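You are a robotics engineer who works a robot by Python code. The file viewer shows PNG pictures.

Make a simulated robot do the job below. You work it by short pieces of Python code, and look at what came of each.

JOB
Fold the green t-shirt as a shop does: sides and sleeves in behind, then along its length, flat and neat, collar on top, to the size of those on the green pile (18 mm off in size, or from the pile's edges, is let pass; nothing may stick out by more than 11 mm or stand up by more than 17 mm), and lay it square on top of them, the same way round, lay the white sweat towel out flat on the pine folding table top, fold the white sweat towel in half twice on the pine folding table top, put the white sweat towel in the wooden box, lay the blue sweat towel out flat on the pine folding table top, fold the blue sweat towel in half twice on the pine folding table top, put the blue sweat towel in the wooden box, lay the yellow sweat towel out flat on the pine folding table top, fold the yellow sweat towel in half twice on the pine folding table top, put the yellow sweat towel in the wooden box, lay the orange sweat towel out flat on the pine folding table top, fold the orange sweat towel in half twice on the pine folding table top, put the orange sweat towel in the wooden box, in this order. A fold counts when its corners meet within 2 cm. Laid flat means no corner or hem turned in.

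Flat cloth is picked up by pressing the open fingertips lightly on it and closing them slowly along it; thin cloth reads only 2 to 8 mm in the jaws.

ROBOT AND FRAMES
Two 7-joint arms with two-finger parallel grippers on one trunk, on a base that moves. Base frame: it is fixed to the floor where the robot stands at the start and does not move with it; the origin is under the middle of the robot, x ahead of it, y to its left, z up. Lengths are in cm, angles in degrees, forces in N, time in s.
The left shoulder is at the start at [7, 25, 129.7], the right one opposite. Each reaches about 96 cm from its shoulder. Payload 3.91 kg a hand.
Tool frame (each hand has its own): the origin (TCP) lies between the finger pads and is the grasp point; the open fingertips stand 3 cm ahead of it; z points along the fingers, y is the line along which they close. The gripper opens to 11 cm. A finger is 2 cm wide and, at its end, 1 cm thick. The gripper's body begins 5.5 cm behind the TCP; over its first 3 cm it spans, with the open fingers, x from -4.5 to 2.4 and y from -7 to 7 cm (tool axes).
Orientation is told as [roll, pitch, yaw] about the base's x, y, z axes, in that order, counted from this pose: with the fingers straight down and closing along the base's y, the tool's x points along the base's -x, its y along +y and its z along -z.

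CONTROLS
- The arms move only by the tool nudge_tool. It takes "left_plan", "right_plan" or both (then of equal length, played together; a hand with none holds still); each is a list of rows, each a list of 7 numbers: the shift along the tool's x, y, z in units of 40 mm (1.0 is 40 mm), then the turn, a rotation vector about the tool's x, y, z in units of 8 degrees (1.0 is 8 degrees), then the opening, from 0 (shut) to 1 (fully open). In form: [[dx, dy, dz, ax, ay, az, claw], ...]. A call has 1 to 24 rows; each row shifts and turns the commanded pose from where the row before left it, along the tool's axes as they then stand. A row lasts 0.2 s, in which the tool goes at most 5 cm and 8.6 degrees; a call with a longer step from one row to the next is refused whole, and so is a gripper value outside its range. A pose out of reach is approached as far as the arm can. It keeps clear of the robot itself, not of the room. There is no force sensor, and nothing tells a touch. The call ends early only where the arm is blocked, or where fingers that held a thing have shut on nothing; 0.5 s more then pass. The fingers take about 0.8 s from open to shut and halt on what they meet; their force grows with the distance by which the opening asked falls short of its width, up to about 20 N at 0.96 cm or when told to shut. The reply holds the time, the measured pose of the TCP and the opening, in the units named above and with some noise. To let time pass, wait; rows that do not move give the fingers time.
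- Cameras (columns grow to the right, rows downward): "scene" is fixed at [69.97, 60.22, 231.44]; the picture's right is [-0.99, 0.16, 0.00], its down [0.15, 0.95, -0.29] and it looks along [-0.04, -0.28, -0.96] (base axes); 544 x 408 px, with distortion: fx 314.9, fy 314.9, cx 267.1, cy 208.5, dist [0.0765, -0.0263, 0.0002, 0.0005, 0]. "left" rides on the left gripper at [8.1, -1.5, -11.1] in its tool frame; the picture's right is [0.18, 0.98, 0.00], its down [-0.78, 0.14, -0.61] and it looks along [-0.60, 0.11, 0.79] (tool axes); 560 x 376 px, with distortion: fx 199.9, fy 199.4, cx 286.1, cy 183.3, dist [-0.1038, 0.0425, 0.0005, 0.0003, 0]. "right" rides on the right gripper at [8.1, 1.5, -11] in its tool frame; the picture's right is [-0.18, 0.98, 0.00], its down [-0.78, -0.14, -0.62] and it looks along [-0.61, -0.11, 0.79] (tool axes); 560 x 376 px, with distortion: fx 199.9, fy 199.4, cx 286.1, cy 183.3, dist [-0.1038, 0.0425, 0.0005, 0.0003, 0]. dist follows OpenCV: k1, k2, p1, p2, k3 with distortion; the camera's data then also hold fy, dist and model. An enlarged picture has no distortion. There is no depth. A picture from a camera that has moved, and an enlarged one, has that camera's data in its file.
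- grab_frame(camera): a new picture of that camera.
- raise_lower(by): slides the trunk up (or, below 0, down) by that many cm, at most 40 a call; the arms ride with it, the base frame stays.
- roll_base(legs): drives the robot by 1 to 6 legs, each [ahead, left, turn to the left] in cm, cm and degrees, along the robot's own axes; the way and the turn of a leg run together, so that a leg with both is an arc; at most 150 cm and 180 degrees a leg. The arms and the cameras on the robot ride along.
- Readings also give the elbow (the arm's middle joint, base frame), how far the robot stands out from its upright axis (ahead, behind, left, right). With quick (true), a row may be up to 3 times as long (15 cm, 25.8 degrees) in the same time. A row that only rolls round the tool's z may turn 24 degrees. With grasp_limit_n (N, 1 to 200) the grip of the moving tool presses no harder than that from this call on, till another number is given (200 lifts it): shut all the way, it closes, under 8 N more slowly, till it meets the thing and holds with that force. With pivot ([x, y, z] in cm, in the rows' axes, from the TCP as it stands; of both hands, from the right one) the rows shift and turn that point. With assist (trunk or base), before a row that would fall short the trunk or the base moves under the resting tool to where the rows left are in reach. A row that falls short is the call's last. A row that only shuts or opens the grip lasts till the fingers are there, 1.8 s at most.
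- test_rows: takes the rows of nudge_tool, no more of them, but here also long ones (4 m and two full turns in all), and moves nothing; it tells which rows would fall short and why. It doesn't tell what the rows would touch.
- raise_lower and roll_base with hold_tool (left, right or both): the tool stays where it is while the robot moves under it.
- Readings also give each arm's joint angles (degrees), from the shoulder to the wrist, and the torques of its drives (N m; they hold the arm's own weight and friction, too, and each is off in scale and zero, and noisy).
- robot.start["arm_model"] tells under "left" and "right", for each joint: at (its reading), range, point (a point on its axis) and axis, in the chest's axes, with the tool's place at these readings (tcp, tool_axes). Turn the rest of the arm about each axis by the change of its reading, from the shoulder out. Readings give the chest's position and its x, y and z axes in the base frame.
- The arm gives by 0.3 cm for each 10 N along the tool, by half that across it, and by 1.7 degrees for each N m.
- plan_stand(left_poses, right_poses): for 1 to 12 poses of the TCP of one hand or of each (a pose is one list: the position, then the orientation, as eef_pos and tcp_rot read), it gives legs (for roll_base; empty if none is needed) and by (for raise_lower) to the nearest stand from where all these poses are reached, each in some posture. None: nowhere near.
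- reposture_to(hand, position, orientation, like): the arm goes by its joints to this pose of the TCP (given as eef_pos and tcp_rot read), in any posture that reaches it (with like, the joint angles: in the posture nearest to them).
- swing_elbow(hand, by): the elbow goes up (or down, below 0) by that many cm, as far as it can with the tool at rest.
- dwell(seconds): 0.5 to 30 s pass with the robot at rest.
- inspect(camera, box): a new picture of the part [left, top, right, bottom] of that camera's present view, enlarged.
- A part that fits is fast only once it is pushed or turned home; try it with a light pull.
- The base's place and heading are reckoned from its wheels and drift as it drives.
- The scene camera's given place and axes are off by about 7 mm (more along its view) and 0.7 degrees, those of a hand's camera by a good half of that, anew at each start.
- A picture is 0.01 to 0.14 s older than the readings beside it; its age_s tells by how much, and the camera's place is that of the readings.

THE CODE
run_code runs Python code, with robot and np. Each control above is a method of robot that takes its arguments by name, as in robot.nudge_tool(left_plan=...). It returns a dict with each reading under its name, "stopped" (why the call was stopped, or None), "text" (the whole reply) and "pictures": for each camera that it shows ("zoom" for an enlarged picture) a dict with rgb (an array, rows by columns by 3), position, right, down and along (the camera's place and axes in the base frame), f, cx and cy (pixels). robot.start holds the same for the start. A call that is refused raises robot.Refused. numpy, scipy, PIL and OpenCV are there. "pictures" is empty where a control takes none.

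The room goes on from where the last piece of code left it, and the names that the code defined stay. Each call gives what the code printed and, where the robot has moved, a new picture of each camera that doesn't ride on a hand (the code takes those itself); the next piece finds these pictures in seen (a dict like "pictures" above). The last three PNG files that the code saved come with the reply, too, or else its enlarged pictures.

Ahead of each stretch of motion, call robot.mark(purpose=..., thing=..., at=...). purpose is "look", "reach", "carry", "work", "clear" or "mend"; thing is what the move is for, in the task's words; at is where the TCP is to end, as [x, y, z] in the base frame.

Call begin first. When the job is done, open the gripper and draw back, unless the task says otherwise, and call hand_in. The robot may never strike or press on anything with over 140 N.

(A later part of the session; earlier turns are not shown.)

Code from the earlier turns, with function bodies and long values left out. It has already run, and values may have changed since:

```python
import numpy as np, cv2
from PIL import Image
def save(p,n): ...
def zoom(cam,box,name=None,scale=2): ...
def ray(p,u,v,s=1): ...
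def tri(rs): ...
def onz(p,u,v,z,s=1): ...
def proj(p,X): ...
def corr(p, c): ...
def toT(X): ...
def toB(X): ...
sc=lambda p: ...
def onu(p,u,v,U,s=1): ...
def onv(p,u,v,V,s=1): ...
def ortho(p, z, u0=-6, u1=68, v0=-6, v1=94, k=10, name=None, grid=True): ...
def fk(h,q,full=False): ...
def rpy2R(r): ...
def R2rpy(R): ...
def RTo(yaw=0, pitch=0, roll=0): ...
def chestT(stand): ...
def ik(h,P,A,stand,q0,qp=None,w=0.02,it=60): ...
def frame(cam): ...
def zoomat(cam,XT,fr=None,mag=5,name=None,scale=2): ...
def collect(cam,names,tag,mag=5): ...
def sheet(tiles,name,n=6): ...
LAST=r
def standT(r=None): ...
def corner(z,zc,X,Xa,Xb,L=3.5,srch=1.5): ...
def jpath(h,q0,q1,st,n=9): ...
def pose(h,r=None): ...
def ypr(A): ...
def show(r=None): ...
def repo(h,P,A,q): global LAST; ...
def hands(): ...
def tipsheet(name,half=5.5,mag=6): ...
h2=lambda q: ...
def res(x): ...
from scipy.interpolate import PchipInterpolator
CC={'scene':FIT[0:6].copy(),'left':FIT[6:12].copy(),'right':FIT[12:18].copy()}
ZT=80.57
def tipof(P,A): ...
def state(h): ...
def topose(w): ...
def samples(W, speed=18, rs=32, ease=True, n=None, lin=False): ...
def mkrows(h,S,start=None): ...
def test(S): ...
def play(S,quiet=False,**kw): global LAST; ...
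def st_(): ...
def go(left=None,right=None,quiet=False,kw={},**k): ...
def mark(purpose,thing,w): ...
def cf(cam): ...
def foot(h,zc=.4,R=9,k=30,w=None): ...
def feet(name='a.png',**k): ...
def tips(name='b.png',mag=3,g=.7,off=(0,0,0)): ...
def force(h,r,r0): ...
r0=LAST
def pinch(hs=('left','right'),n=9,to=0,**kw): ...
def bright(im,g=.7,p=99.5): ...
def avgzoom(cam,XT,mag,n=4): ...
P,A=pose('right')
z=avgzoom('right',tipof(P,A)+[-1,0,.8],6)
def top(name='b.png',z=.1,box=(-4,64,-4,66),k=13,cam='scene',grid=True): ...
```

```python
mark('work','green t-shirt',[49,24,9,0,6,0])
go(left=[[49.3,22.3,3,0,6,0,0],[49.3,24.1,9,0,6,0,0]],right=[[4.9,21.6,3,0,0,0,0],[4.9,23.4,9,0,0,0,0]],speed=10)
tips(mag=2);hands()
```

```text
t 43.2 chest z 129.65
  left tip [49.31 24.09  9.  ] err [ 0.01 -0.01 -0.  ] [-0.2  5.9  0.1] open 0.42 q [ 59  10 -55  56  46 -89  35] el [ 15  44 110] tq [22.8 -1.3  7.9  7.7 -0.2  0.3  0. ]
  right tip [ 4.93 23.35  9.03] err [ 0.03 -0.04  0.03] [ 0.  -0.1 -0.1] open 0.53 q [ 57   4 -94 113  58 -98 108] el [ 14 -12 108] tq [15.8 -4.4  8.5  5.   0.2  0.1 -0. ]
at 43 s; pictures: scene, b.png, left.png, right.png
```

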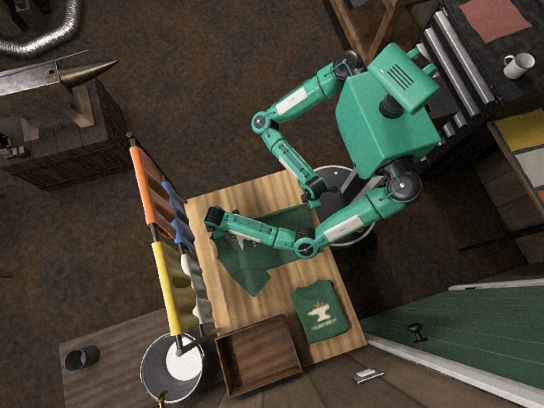

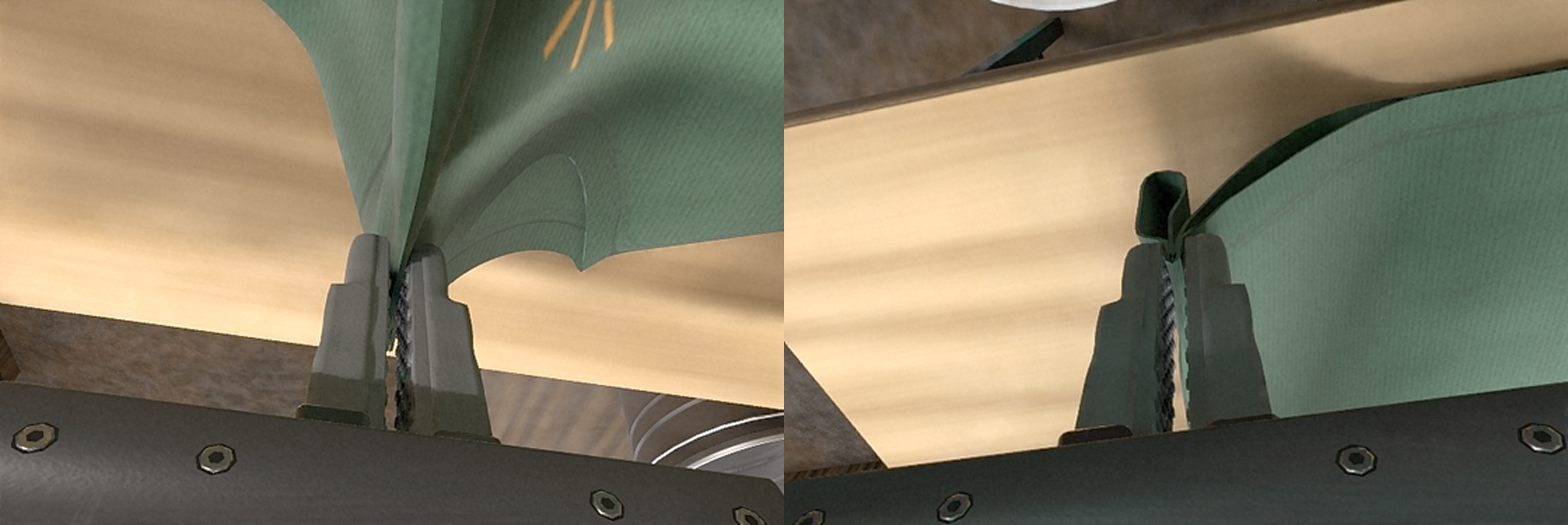

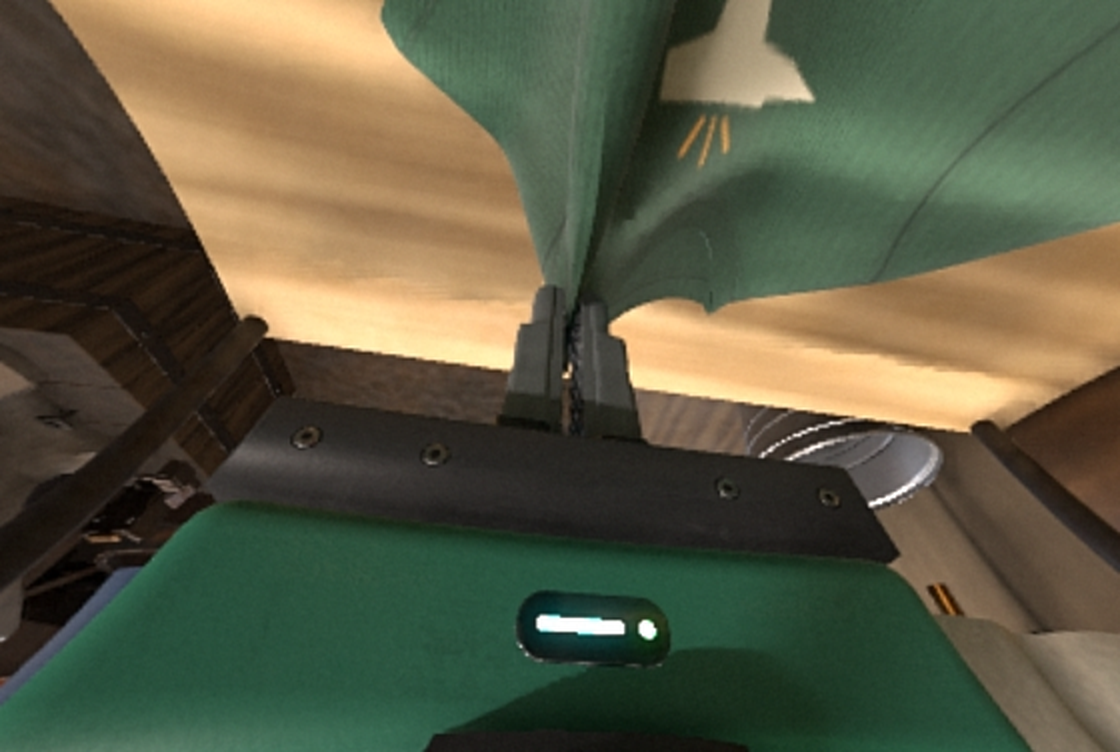

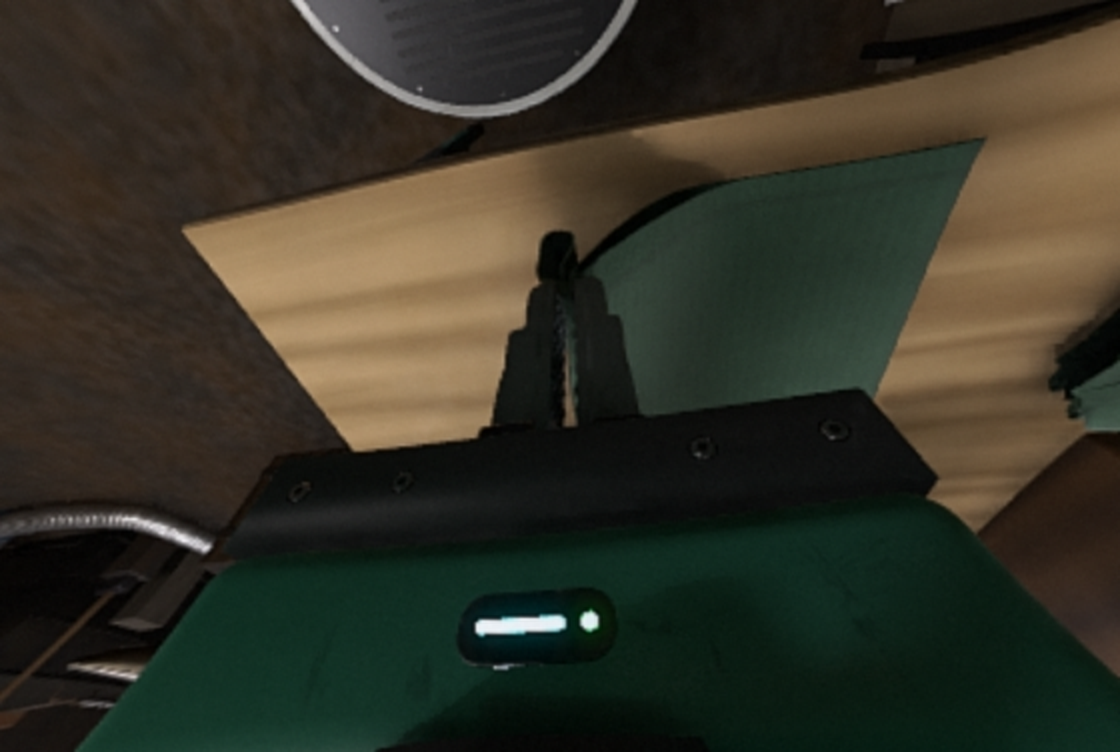

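```python
def pairpath(K,D,n=None,speed=17,rs=30,pl=6,pr=0,o=0):
    # K rows: left u,v,h, line angle, tool yaw, roll ; first row is the present state
    K=np.array(K,float);Rr=K[:,:2]-D*np.stack([np.cos(np.radians(K[:,3])),np.sin(np.radians(K[:,3]))],1)
    seg=np.maximum.reduce([np.linalg.norm(np.diff(K[:,:3],axis=0),axis=1)/speed,np.linalg.norm(np.diff(np.c_[Rr,K[:,2]],axis=0),axis=1)/speed,np.linalg.norm(np.diff(K[:,4:6],axis=0),axis=1)/rs])
    tt=np.r_[0,np.cumsum(seg)];Tt=tt[-1];ta=min(.7,Tt);N=n or int(np.ceil((Tt+ta)/.2));x=np.arange(1,N+1)/N*(Tt+ta)
    s=np.clip(np.where(x<ta,x*x/(2*ta),np.where(x>Tt,Tt-(Tt+ta-x)**2/(2*ta),x-ta/2)),0,Tt);Q=PchipInterpolator(tt,K)(s)
    Rr=Q[:,:2]-D*np.stack([np.cos(np.radians(Q[:,3])),np.sin(np.radians(Q[:,3]))],1);one=np.ones(N)
    return {'left':np.c_[Q[:,:3],Q[:,4],pl*one,Q[:,5],o*one],'right':np.c_[Rr,Q[:,2],Q[:,4],pr*one,Q[:,5],o*one]}
S=pairpath([[49.3,24.1,9,.9,0,0],[49,28,18,9,8,-3],[48.6,33.5,28,24,23,-8],[48.4,40,36,45,44,-14],[48.4,45.5,39.5,68,67,-18],[48.5,48.5,39.5,90,89.5,-20]],44.5,n=24)
print(test(S))
```

```text
left 24 rows, max step 3.4 5.3
right 24 rows, max step 3.4 5.4
every row is in reach
at 43 s; pictures: scene
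```

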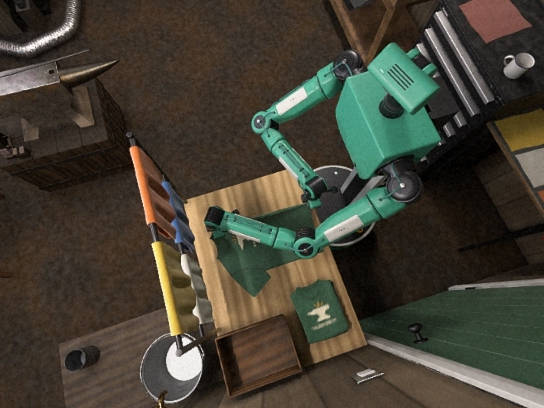

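```python
mark('work','green t-shirt',S['left'][-1]);play(S);hands()
z=zoom('scene',[130,130,360,350],'a.png')
```

```text
t 49.0 chest z 129.69
  left tip [48.5  48.54 39.44] err [ 0.01  0.04 -0.05] [ 89.5   5.8 -19.7] open 0.4 q [  73   36  -42   81   51 -108  113] el [ 13  61 121] tq [21.4  3.   9.6  5.  -0.5  0.5  0.1]
  right tip [48.51  3.86 39.51] err [ 0.02 -0.14  0.01] [ 89.3  -0.  -19.9] open 0.35 q [100  23 -89  78  82 -85 -34] el [ 18 -25 136] tq [25.9  0.1 10.4 -1.2 -0.2  0.2 -0.1]
at 50 s; pictures: scene, left.png, right.png, a.png
```

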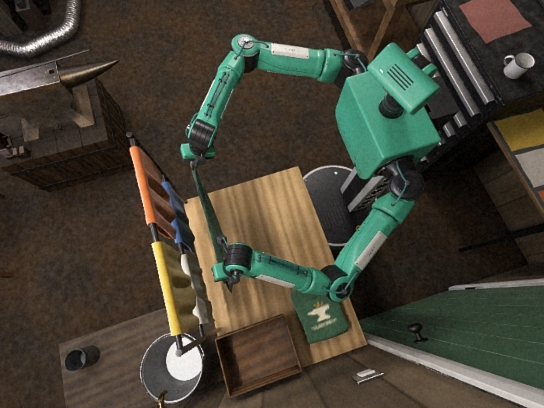

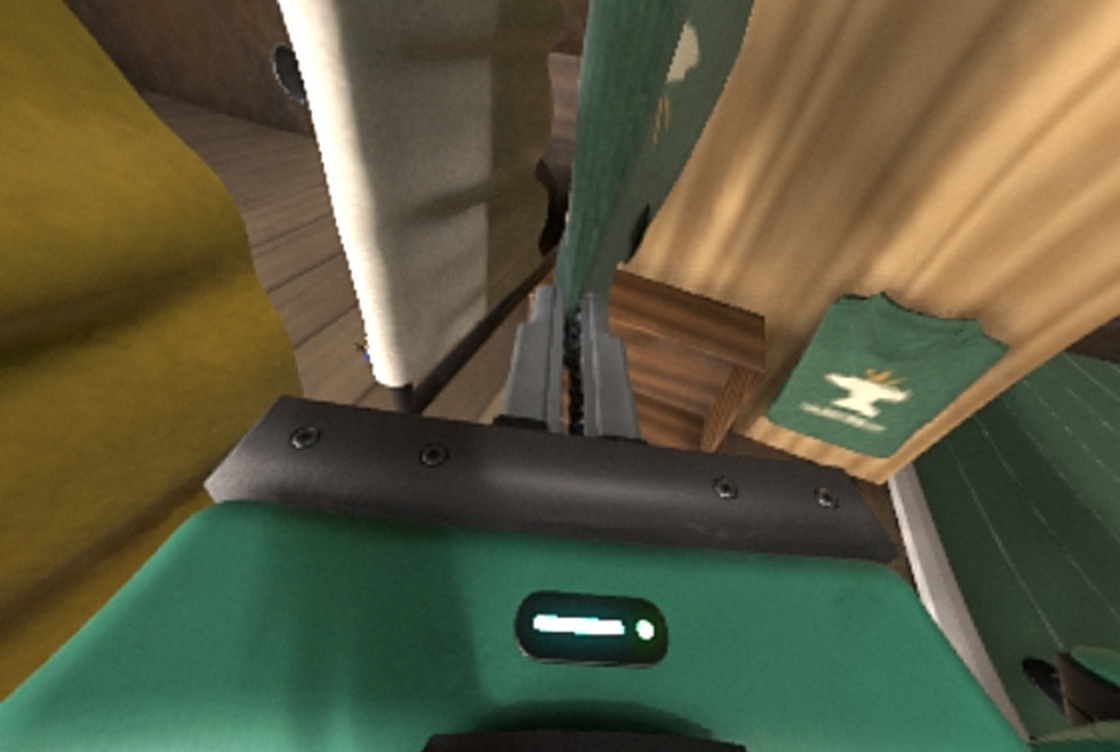

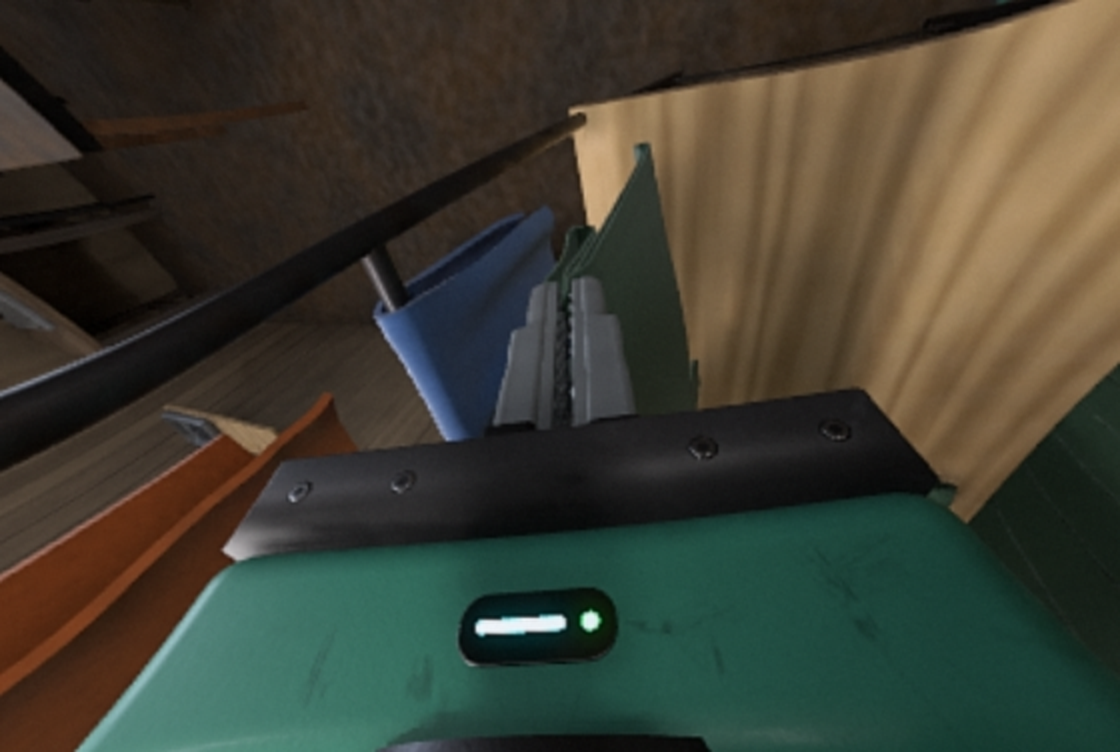

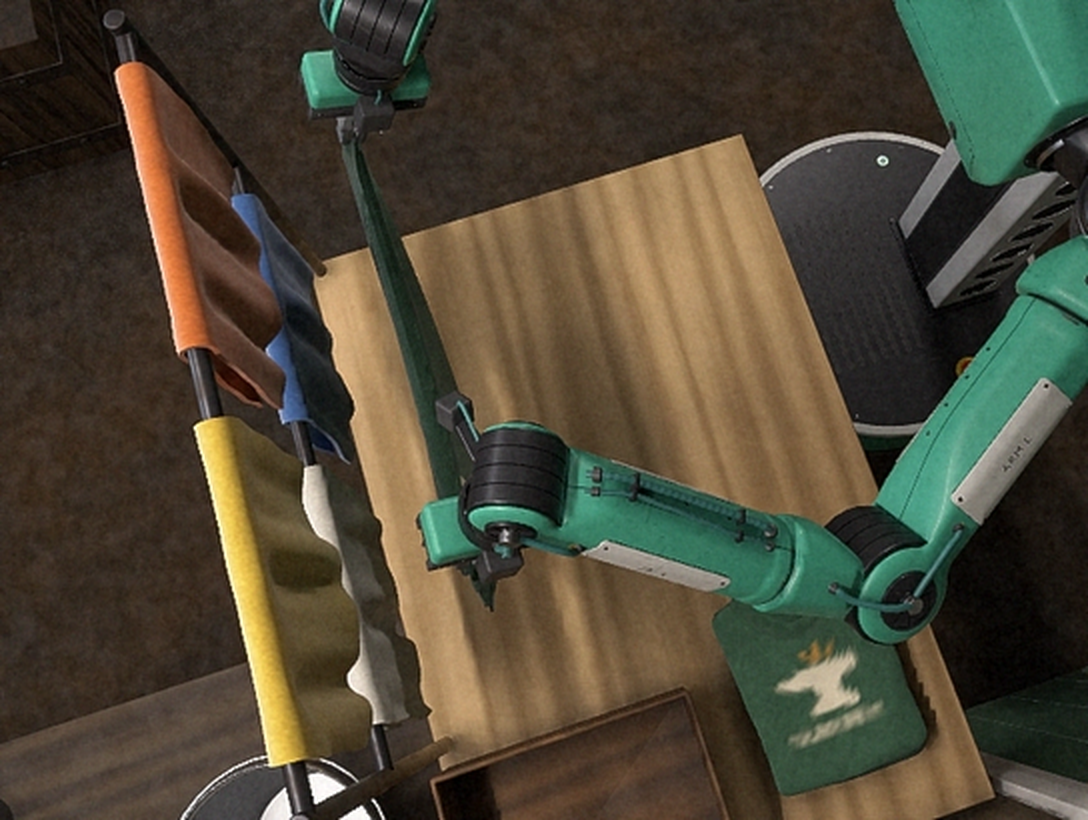

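```python
RK={'R1':avgzoom('right',[58,8,110],2.2),'L1':frame('left'),'R1full':frame('right')}
P,A=pose('right');z=avgzoom('right',tipof(P,A)+[0,-1,-3],4.5)
Image.fromarray(bright(z['rgb'],.5)).resize((1120,750),Image.BICUBIC).save('a.png')
Image.fromarray(bright(RK['R1']['rgb'],.6)).resize((1120,750),Image.BICUBIC).save('b.png')
P,A=pose('left');z=avgzoom('left',tipof(P,A)+[0,-3,-10],2.5)
Image.fromarray(bright(z['rgb'],.6)).resize((1120,750),Image.BICUBIC).save('c.png')
```

```text
at 50 s; pictures: a.png, b.png, c.png
```

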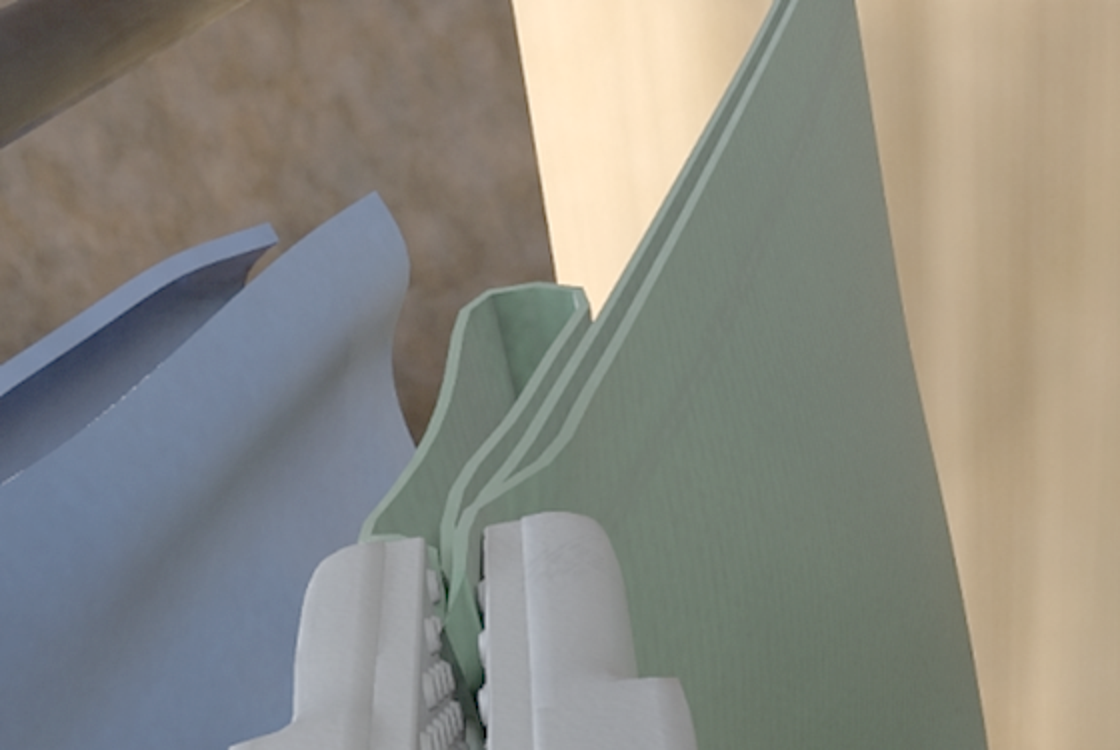

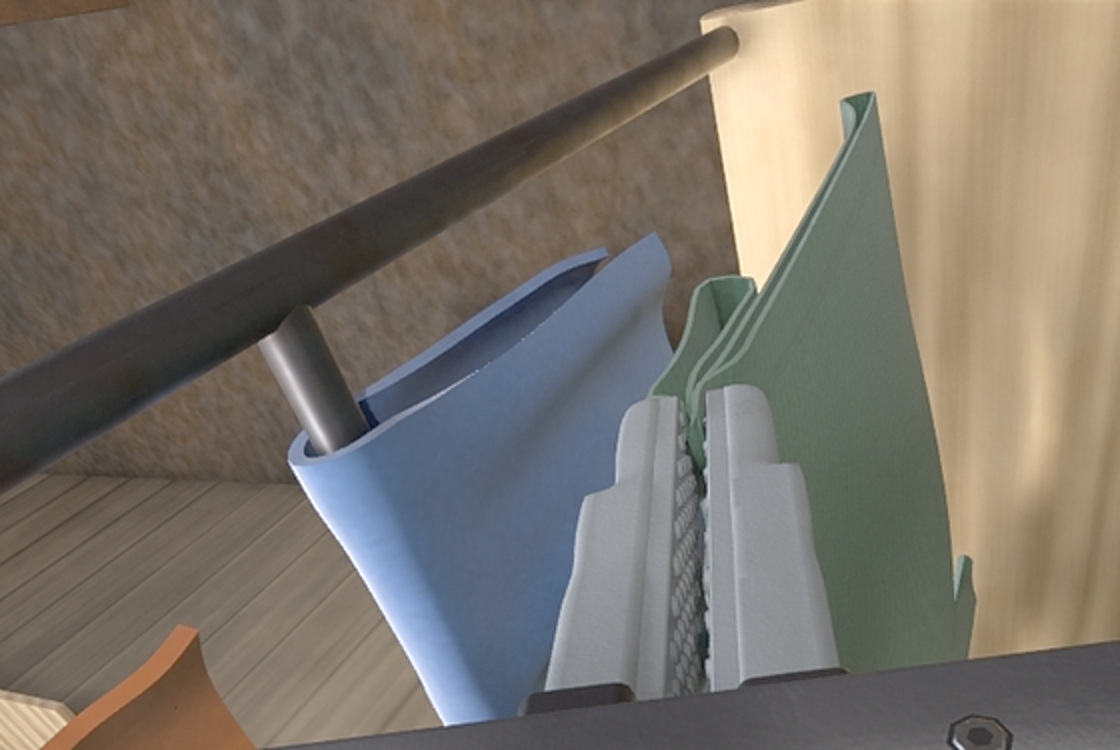

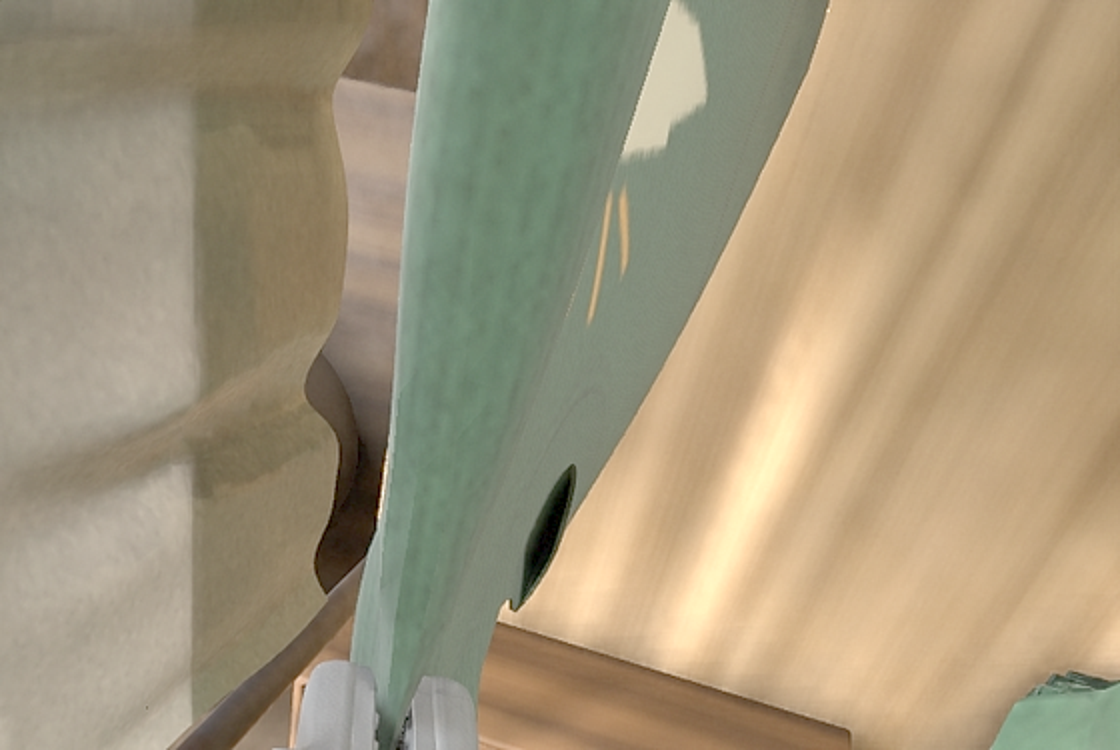

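```python
S=pairpath([[48.5,48.5,39.5,90,89.5,-20],[45.5,48.5,36.5,90,89.5,-20],[28,48.5,19.5,90,89.5,-27],[15,48.5,6.5,90,89.5,-37],[11,48.5,2.8,90,89.5,-40],[8.8,48.5,1.3,90,89.5,-40]],44.5,speed=13)
print(test(S))
mark('work','green t-shirt',S['left'][-1]);play(S);hands()
_=top('a.png')
```

```text
left 25 rows, max step 2.7 1.7
right 25 rows, max step 2.7 1.7
every row is in reach
t 56.7 chest z 129.7
  left tip [ 8.73 48.52  1.21] err [-0.07  0.03 -0.09] [ 89.6   5.8 -39.9] open 0.4 q [-19  69 -42 132 -15 -58 169] el [-23  75 114] tq [ 2.2 13.9  5.2  9.5 -0.9  0.2  0.1]
  right tip [8.76 3.99 1.39] err [-0.03 -0.02  0.09] [ 89.4   0.1 -39.8] open 0.35 q [  58   26 -126  129    0  -98   32] el [ 11 -27 109] tq [14.   0.8  5.8  6.9 -0.3 -0.4  0. ]
at 57 s; pictures: scene, left.png, right.png, a.png
```

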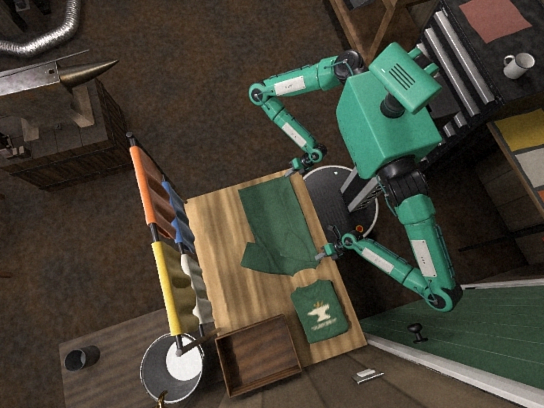

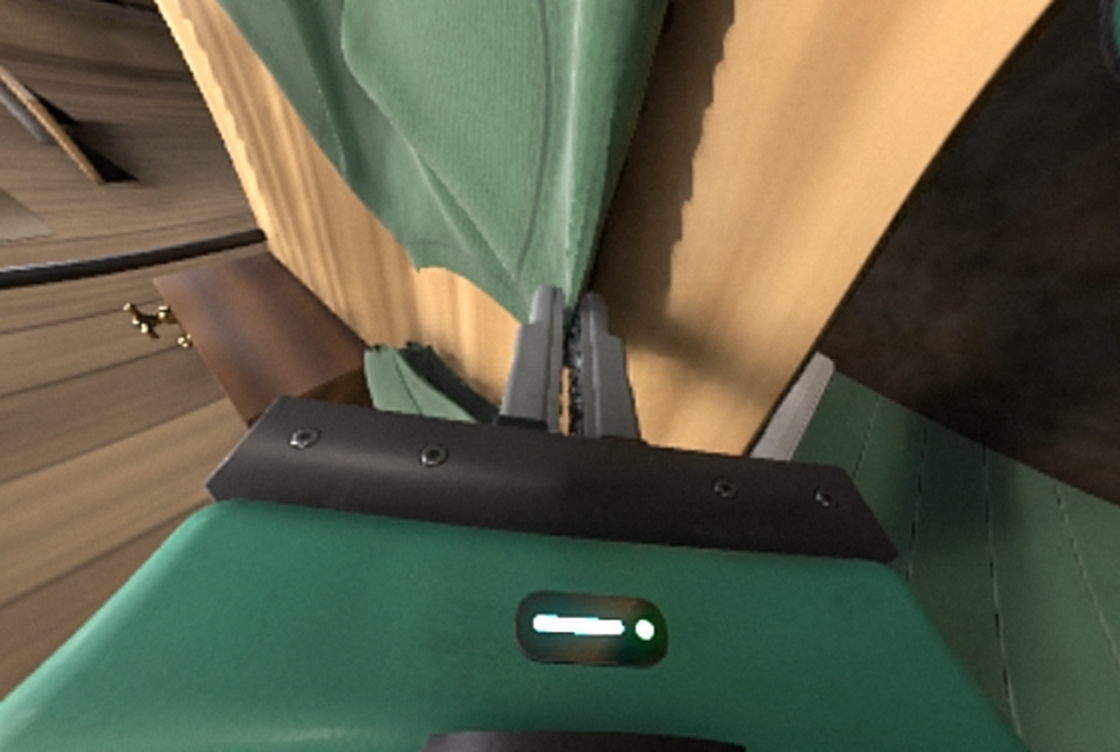

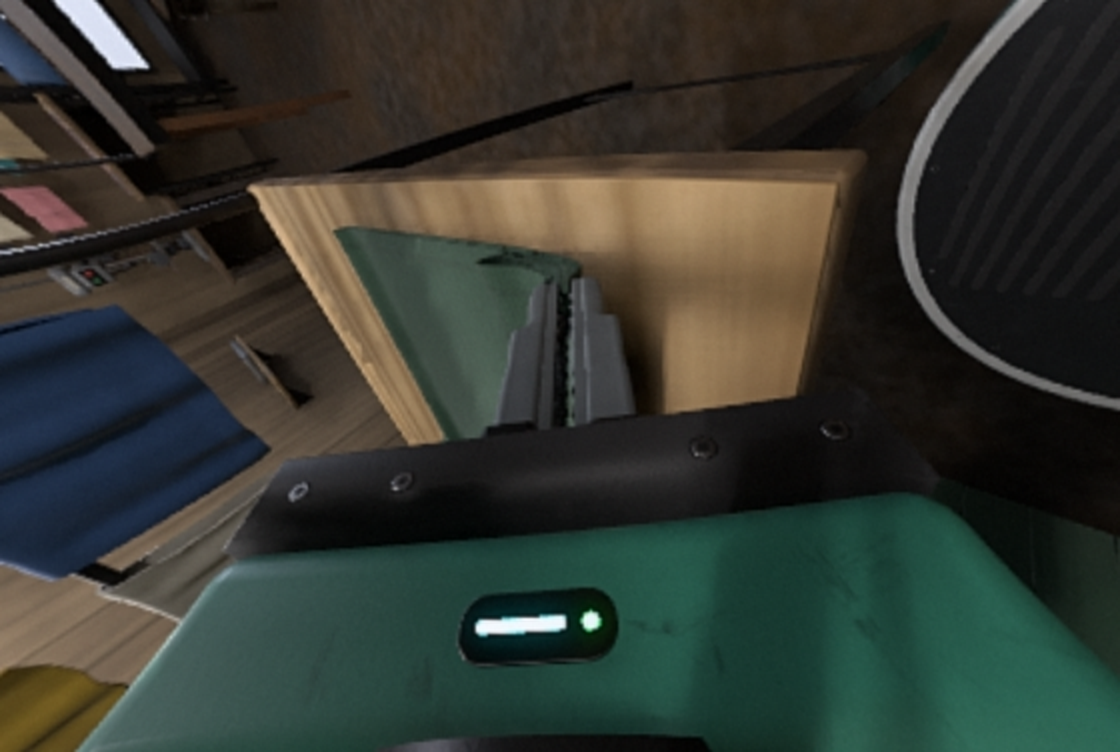

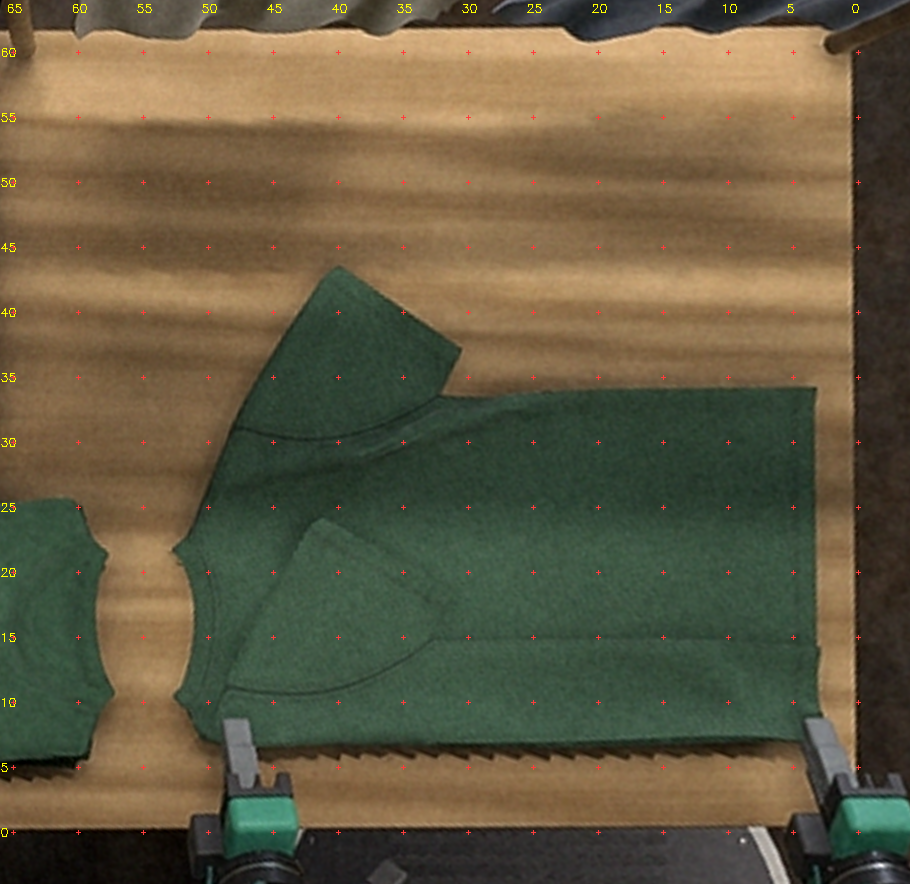

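```python
mark('clear','green t-shirt',[6,48.5,5,89.5,6,-36])
S={'left':np.array([[8.75,48.5,1.35,89.5,6,-40,1.2],[8.7,48.5,1.4,89.5,6,-40,2.2],[8.5,48.5,1.6,89.5,6,-40,2.6],[7.7,48.5,2.4,89.5,6,-40,2.8],[6.6,48.5,3.8,89.5,6,-39,3],[6,48.5,5.5,89.5,6,-36,3]])}
S['right']=S['left'].copy();S['right'][:,1]=4;S['right'][:,4]=0
play(S)
_=top('a.png',box=(0,48,-2,58),k=17)
z=avgzoom('left',[25,40,ZT],2.2);Image.fromarray(bright(z['rgb'],.8)).resize((1120,750),Image.BICUBIC).save('b.png')
z=avgzoom('right',[15,4,ZT],2.5);Image.fromarray(bright(z['rgb'],.7)).resize((1120,750),Image.BICUBIC).save('c.png')
```

```text
t 59.1 chest z 129.76
  left tip [ 5.92 48.47  5.4 ] err [-0.08 -0.02 -0.09] [ 89.2   6.  -35.9] open 3.01 q [-34  70 -24 141  -8 -62 161] el [-26  76 117] tq [ 0.6 12.   4.6  9.9 -0.8  0.1  0.1]
  right tip [5.97 3.91 5.61] err [-0.02 -0.09  0.11] [ 89.5  -0.1 -35.8] open 2.97 q [  59   26 -123  137    6 -103   32] el [ 12 -27 110] tq [13.   0.3  5.7  6.9 -0.3 -0.3  0.1]
at 59 s; pictures: scene, a.png, b.png, c.png
```

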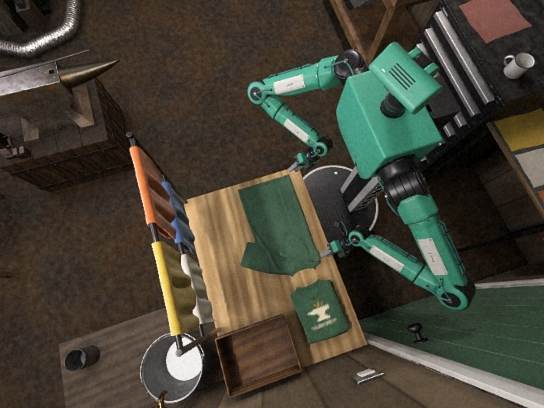

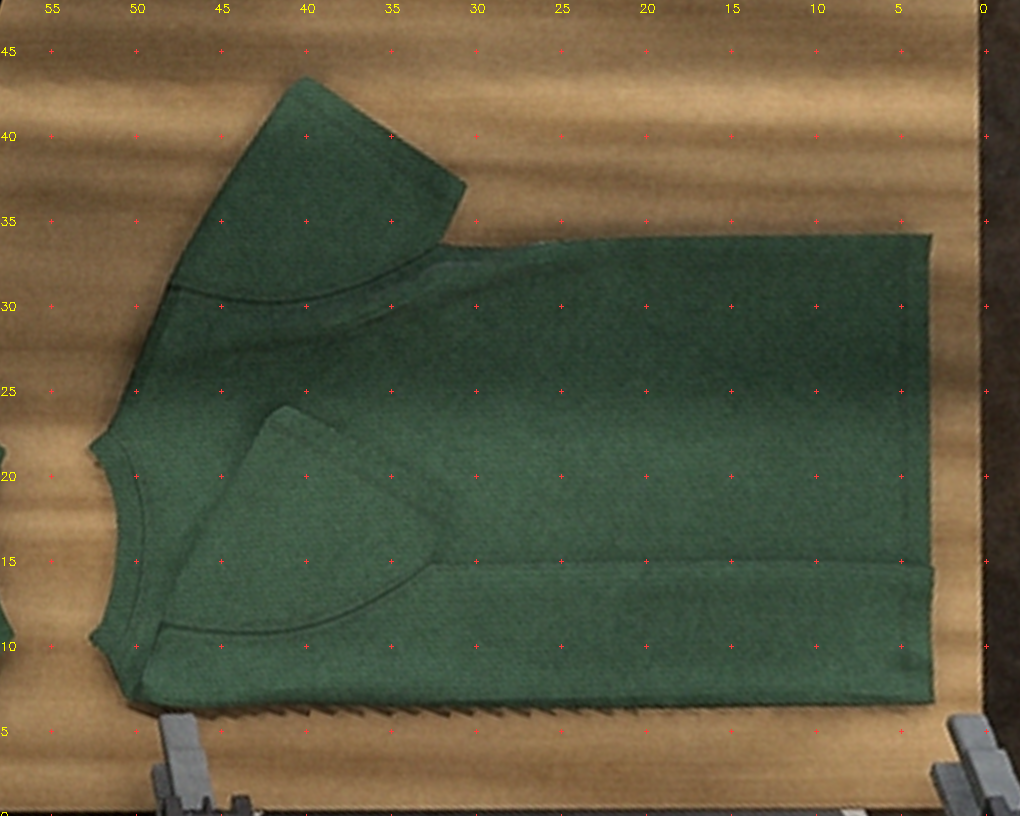

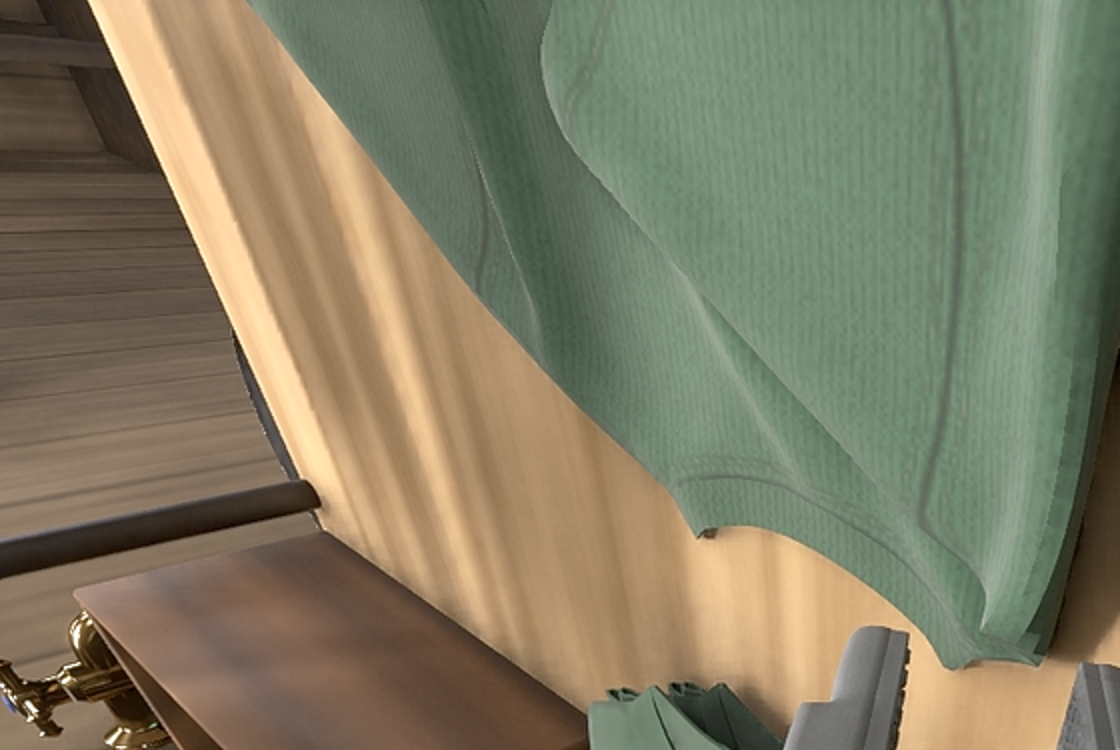

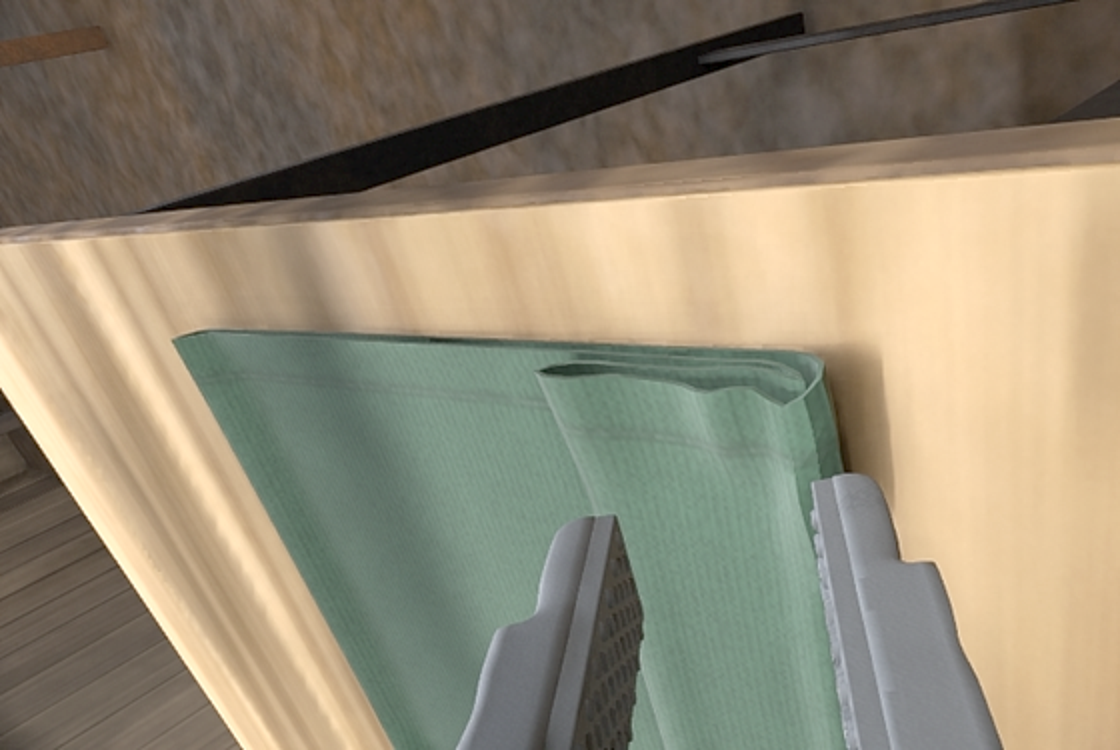

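```python
W={'left':[[14,46.5,8,90,4,-26,3.2],[34,41,6.5,90,1,-6,3.2],[41.0,39.8,3,90,0,0,3.2],[41.0,39.8,1.0,90,0,0,3.2]],
   'right':[[12,4.2,8,90,0,-26,3],[27,4.5,6.5,90,0,-6,3],[32.3,4.6,3,90,0,0,3],[32.3,4.6,1.0,90,0,0,3]]}
S=samples(W);print(test(S));mark('reach','green t-shirt',S['left'][-1]);play(S)
feet(zc=-.1);hands()
```

```text
left 14 rows, max step 4.3 3.9
right 14 rows, max step 3.4 3.8
every row is in reach
t 63.0 chest z 129.61
  left tip [40.95 39.85  1.  ] err [-0.05  0.05  0.  ] [90.1 -0.1  0.1] open 3.01 q [ 41  24 -38  71  40 -94 114] el [  6  54 103] tq [19.2  4.   7.3  9.5  0.   0.   0. ]
  right tip [32.32  4.51  1.07] err [ 0.02 -0.1   0.07] [90.   0.1  0. ] open 2.97 q [  72   24 -102   85   74  -69  -24] el [ 16 -26 117] tq [23.5  0.1  9.2  2.   0.1  0.   0.1]
at 63 s; pictures: scene, a.png, left.png, right.png
```

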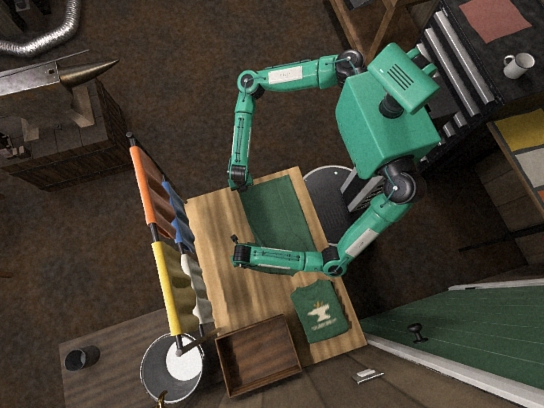

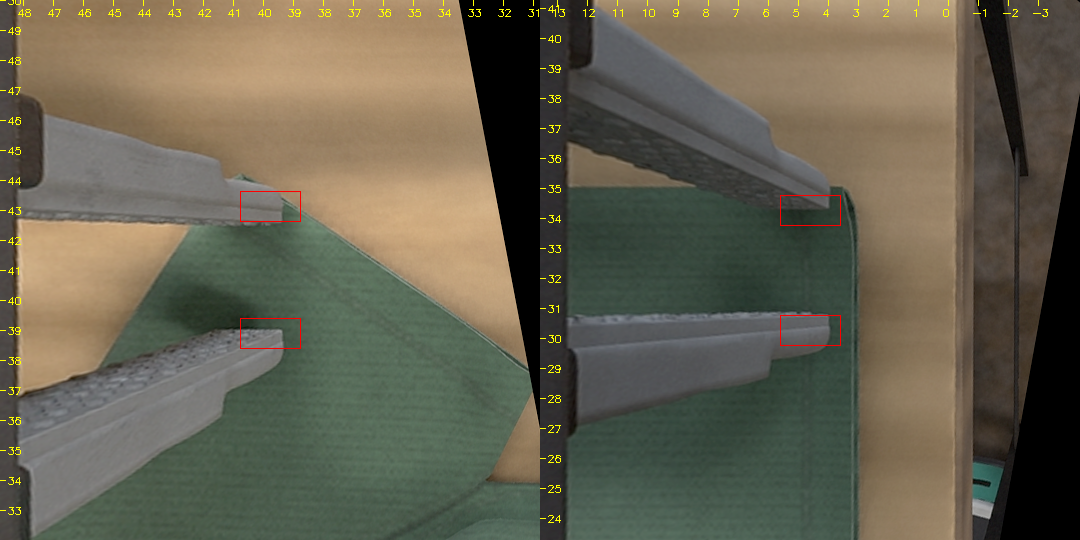

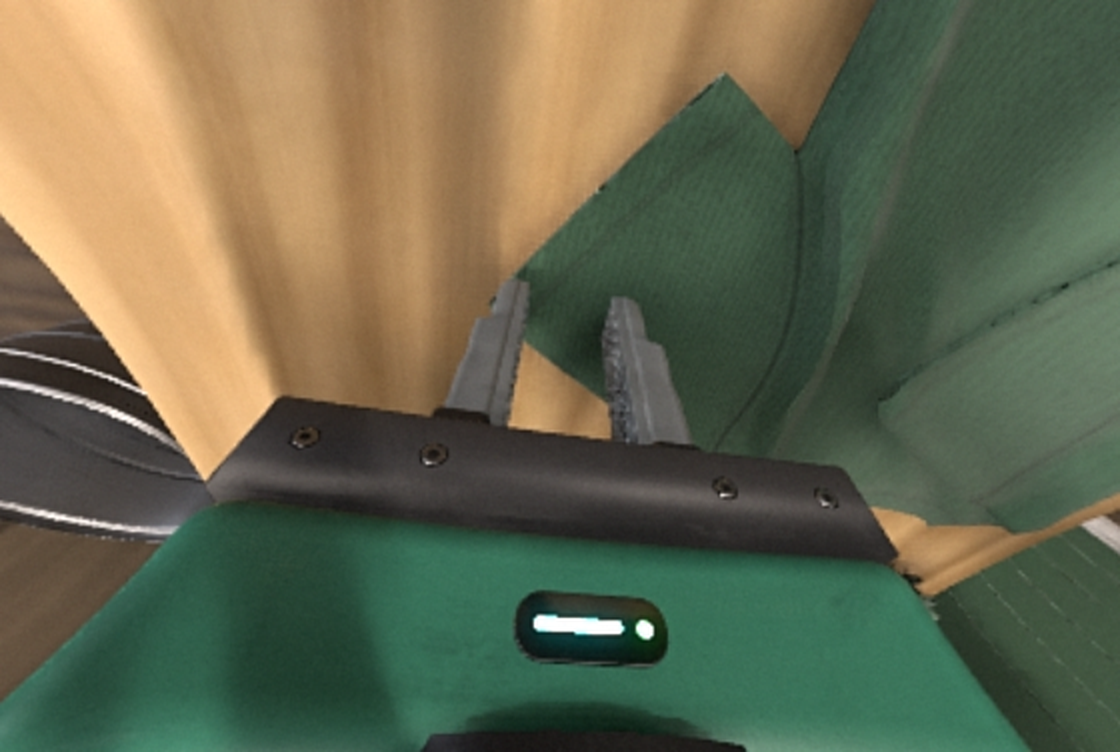

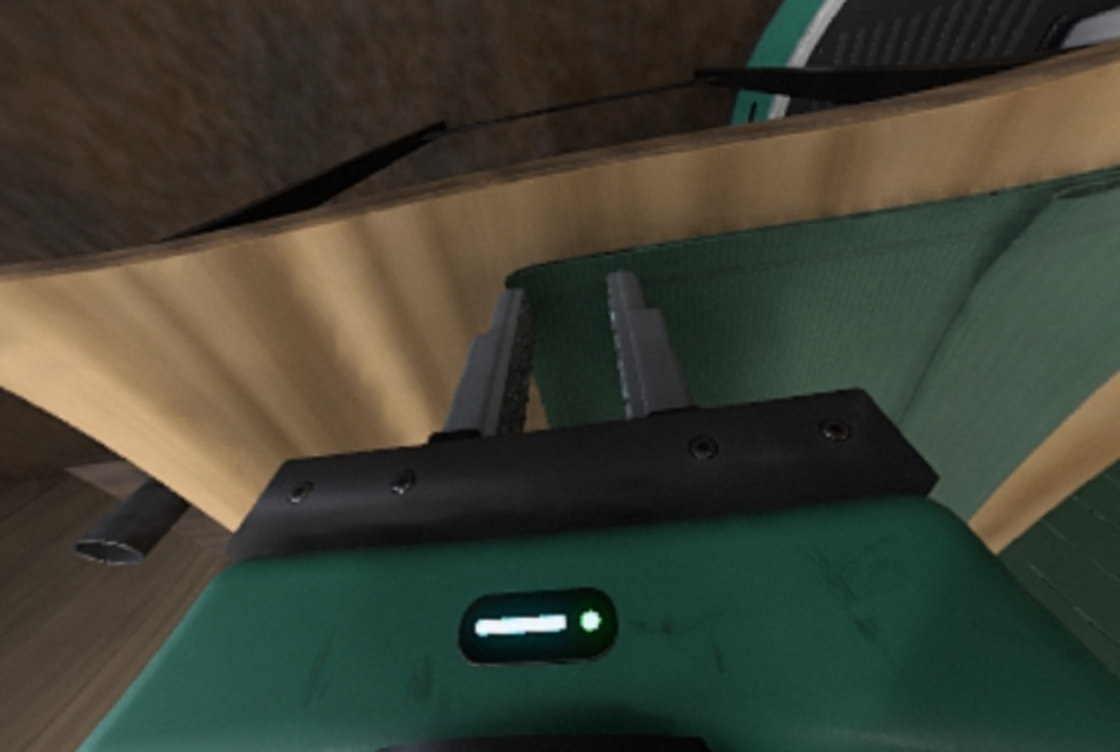

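```python
r0=LAST
go(left=[[41.5,40.3,.5,90,0,0,3.2],[41.5,40.3,-.45,90,0,0,3.2]],right=[[32.8,4.5,.5,90,0,0,3],[32.8,4.5,-.45,90,0,0,3]],speed=3)
print([force(h,LAST,r0) for h in('left','right')]);tips()
```

```text
t 64.5 chest z 129.64
  left tip [41.51 40.34 -0.22] err [0.01 0.05 0.23] [90.1 -0.1  0. ] open 3.01 q [ 41  23 -38  68  40 -92 112] el [  6  53 103] tq [17.3  3.4  6.1  7.  -0.2  0.1  0. ]
  right tip [32.83  4.38 -0.35] err [ 0.03 -0.13  0.1 ] [90.   0.2  0. ] open 2.95 q [  70   24 -102   83   73  -68  -26] el [ 16 -26 117] tq [22.6 -0.1  9.   1.5  0.2  0.  -0. ]
[np.float64(4.241923245308111), np.float64(1.5095281171743675)]
at 64 s; pictures: scene, b.png
```

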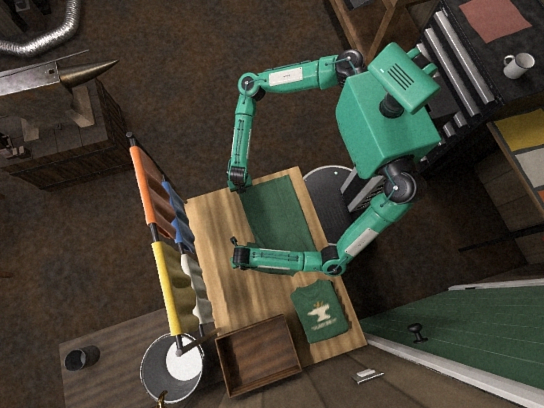

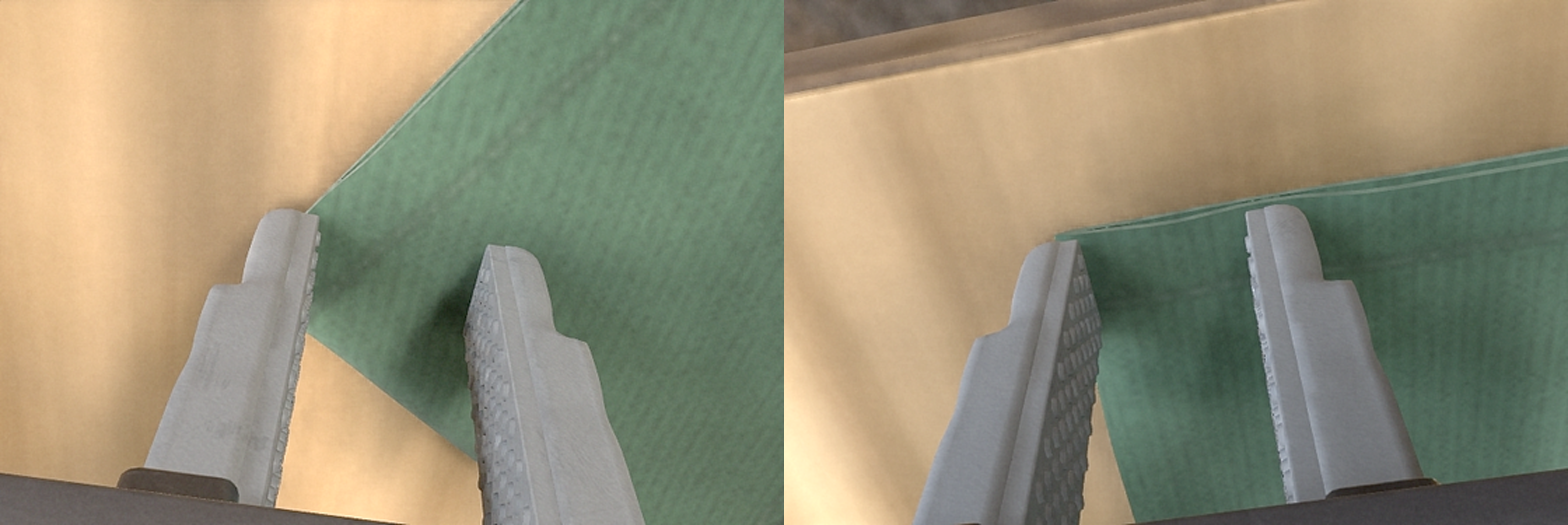

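```python
def pinch(shift,n=7,to=0,**kw):
    S={}
    for h,d in shift.items():
        w=state(h);d=np.array(list(d)+[0]*(6-len(d)),float)
        S[h]=np.array([np.r_[w[:6]+d*s,w[6]+(to-w[6])*s] for s in np.arange(1,n+1)/n])
    return play(S,**kw)
mark('work','green t-shirt',[40.7,40.3,-.4,90,0,0])
pinch({'left':[-.9,0,.05],'right':[-1.2,0,-.03]})
tips(mag=4)
```

```text
t 66.2 chest z 129.63
  left tip [40.69 40.29 -0.2 ] err [0.08 0.   0.2 ] [89.9 -0.3 -0.2] open 0.18 q [ 40  24 -38  70  40 -93 113] el [  6  54 102] tq [16.4  4.4  6.3  7.7 -0.  -0.2  0. ]
  right tip [31.65  4.42 -0.35] err [ 0.06 -0.09  0.13] [90.   0.1  0.2] open 0.59 q [  70   24 -103   85   73  -68  -24] el [ 16 -26 117] tq [21.4  1.   8.7  2.   0.2 -0.1  0.1]
at 66 s; pictures: scene, b.png
```

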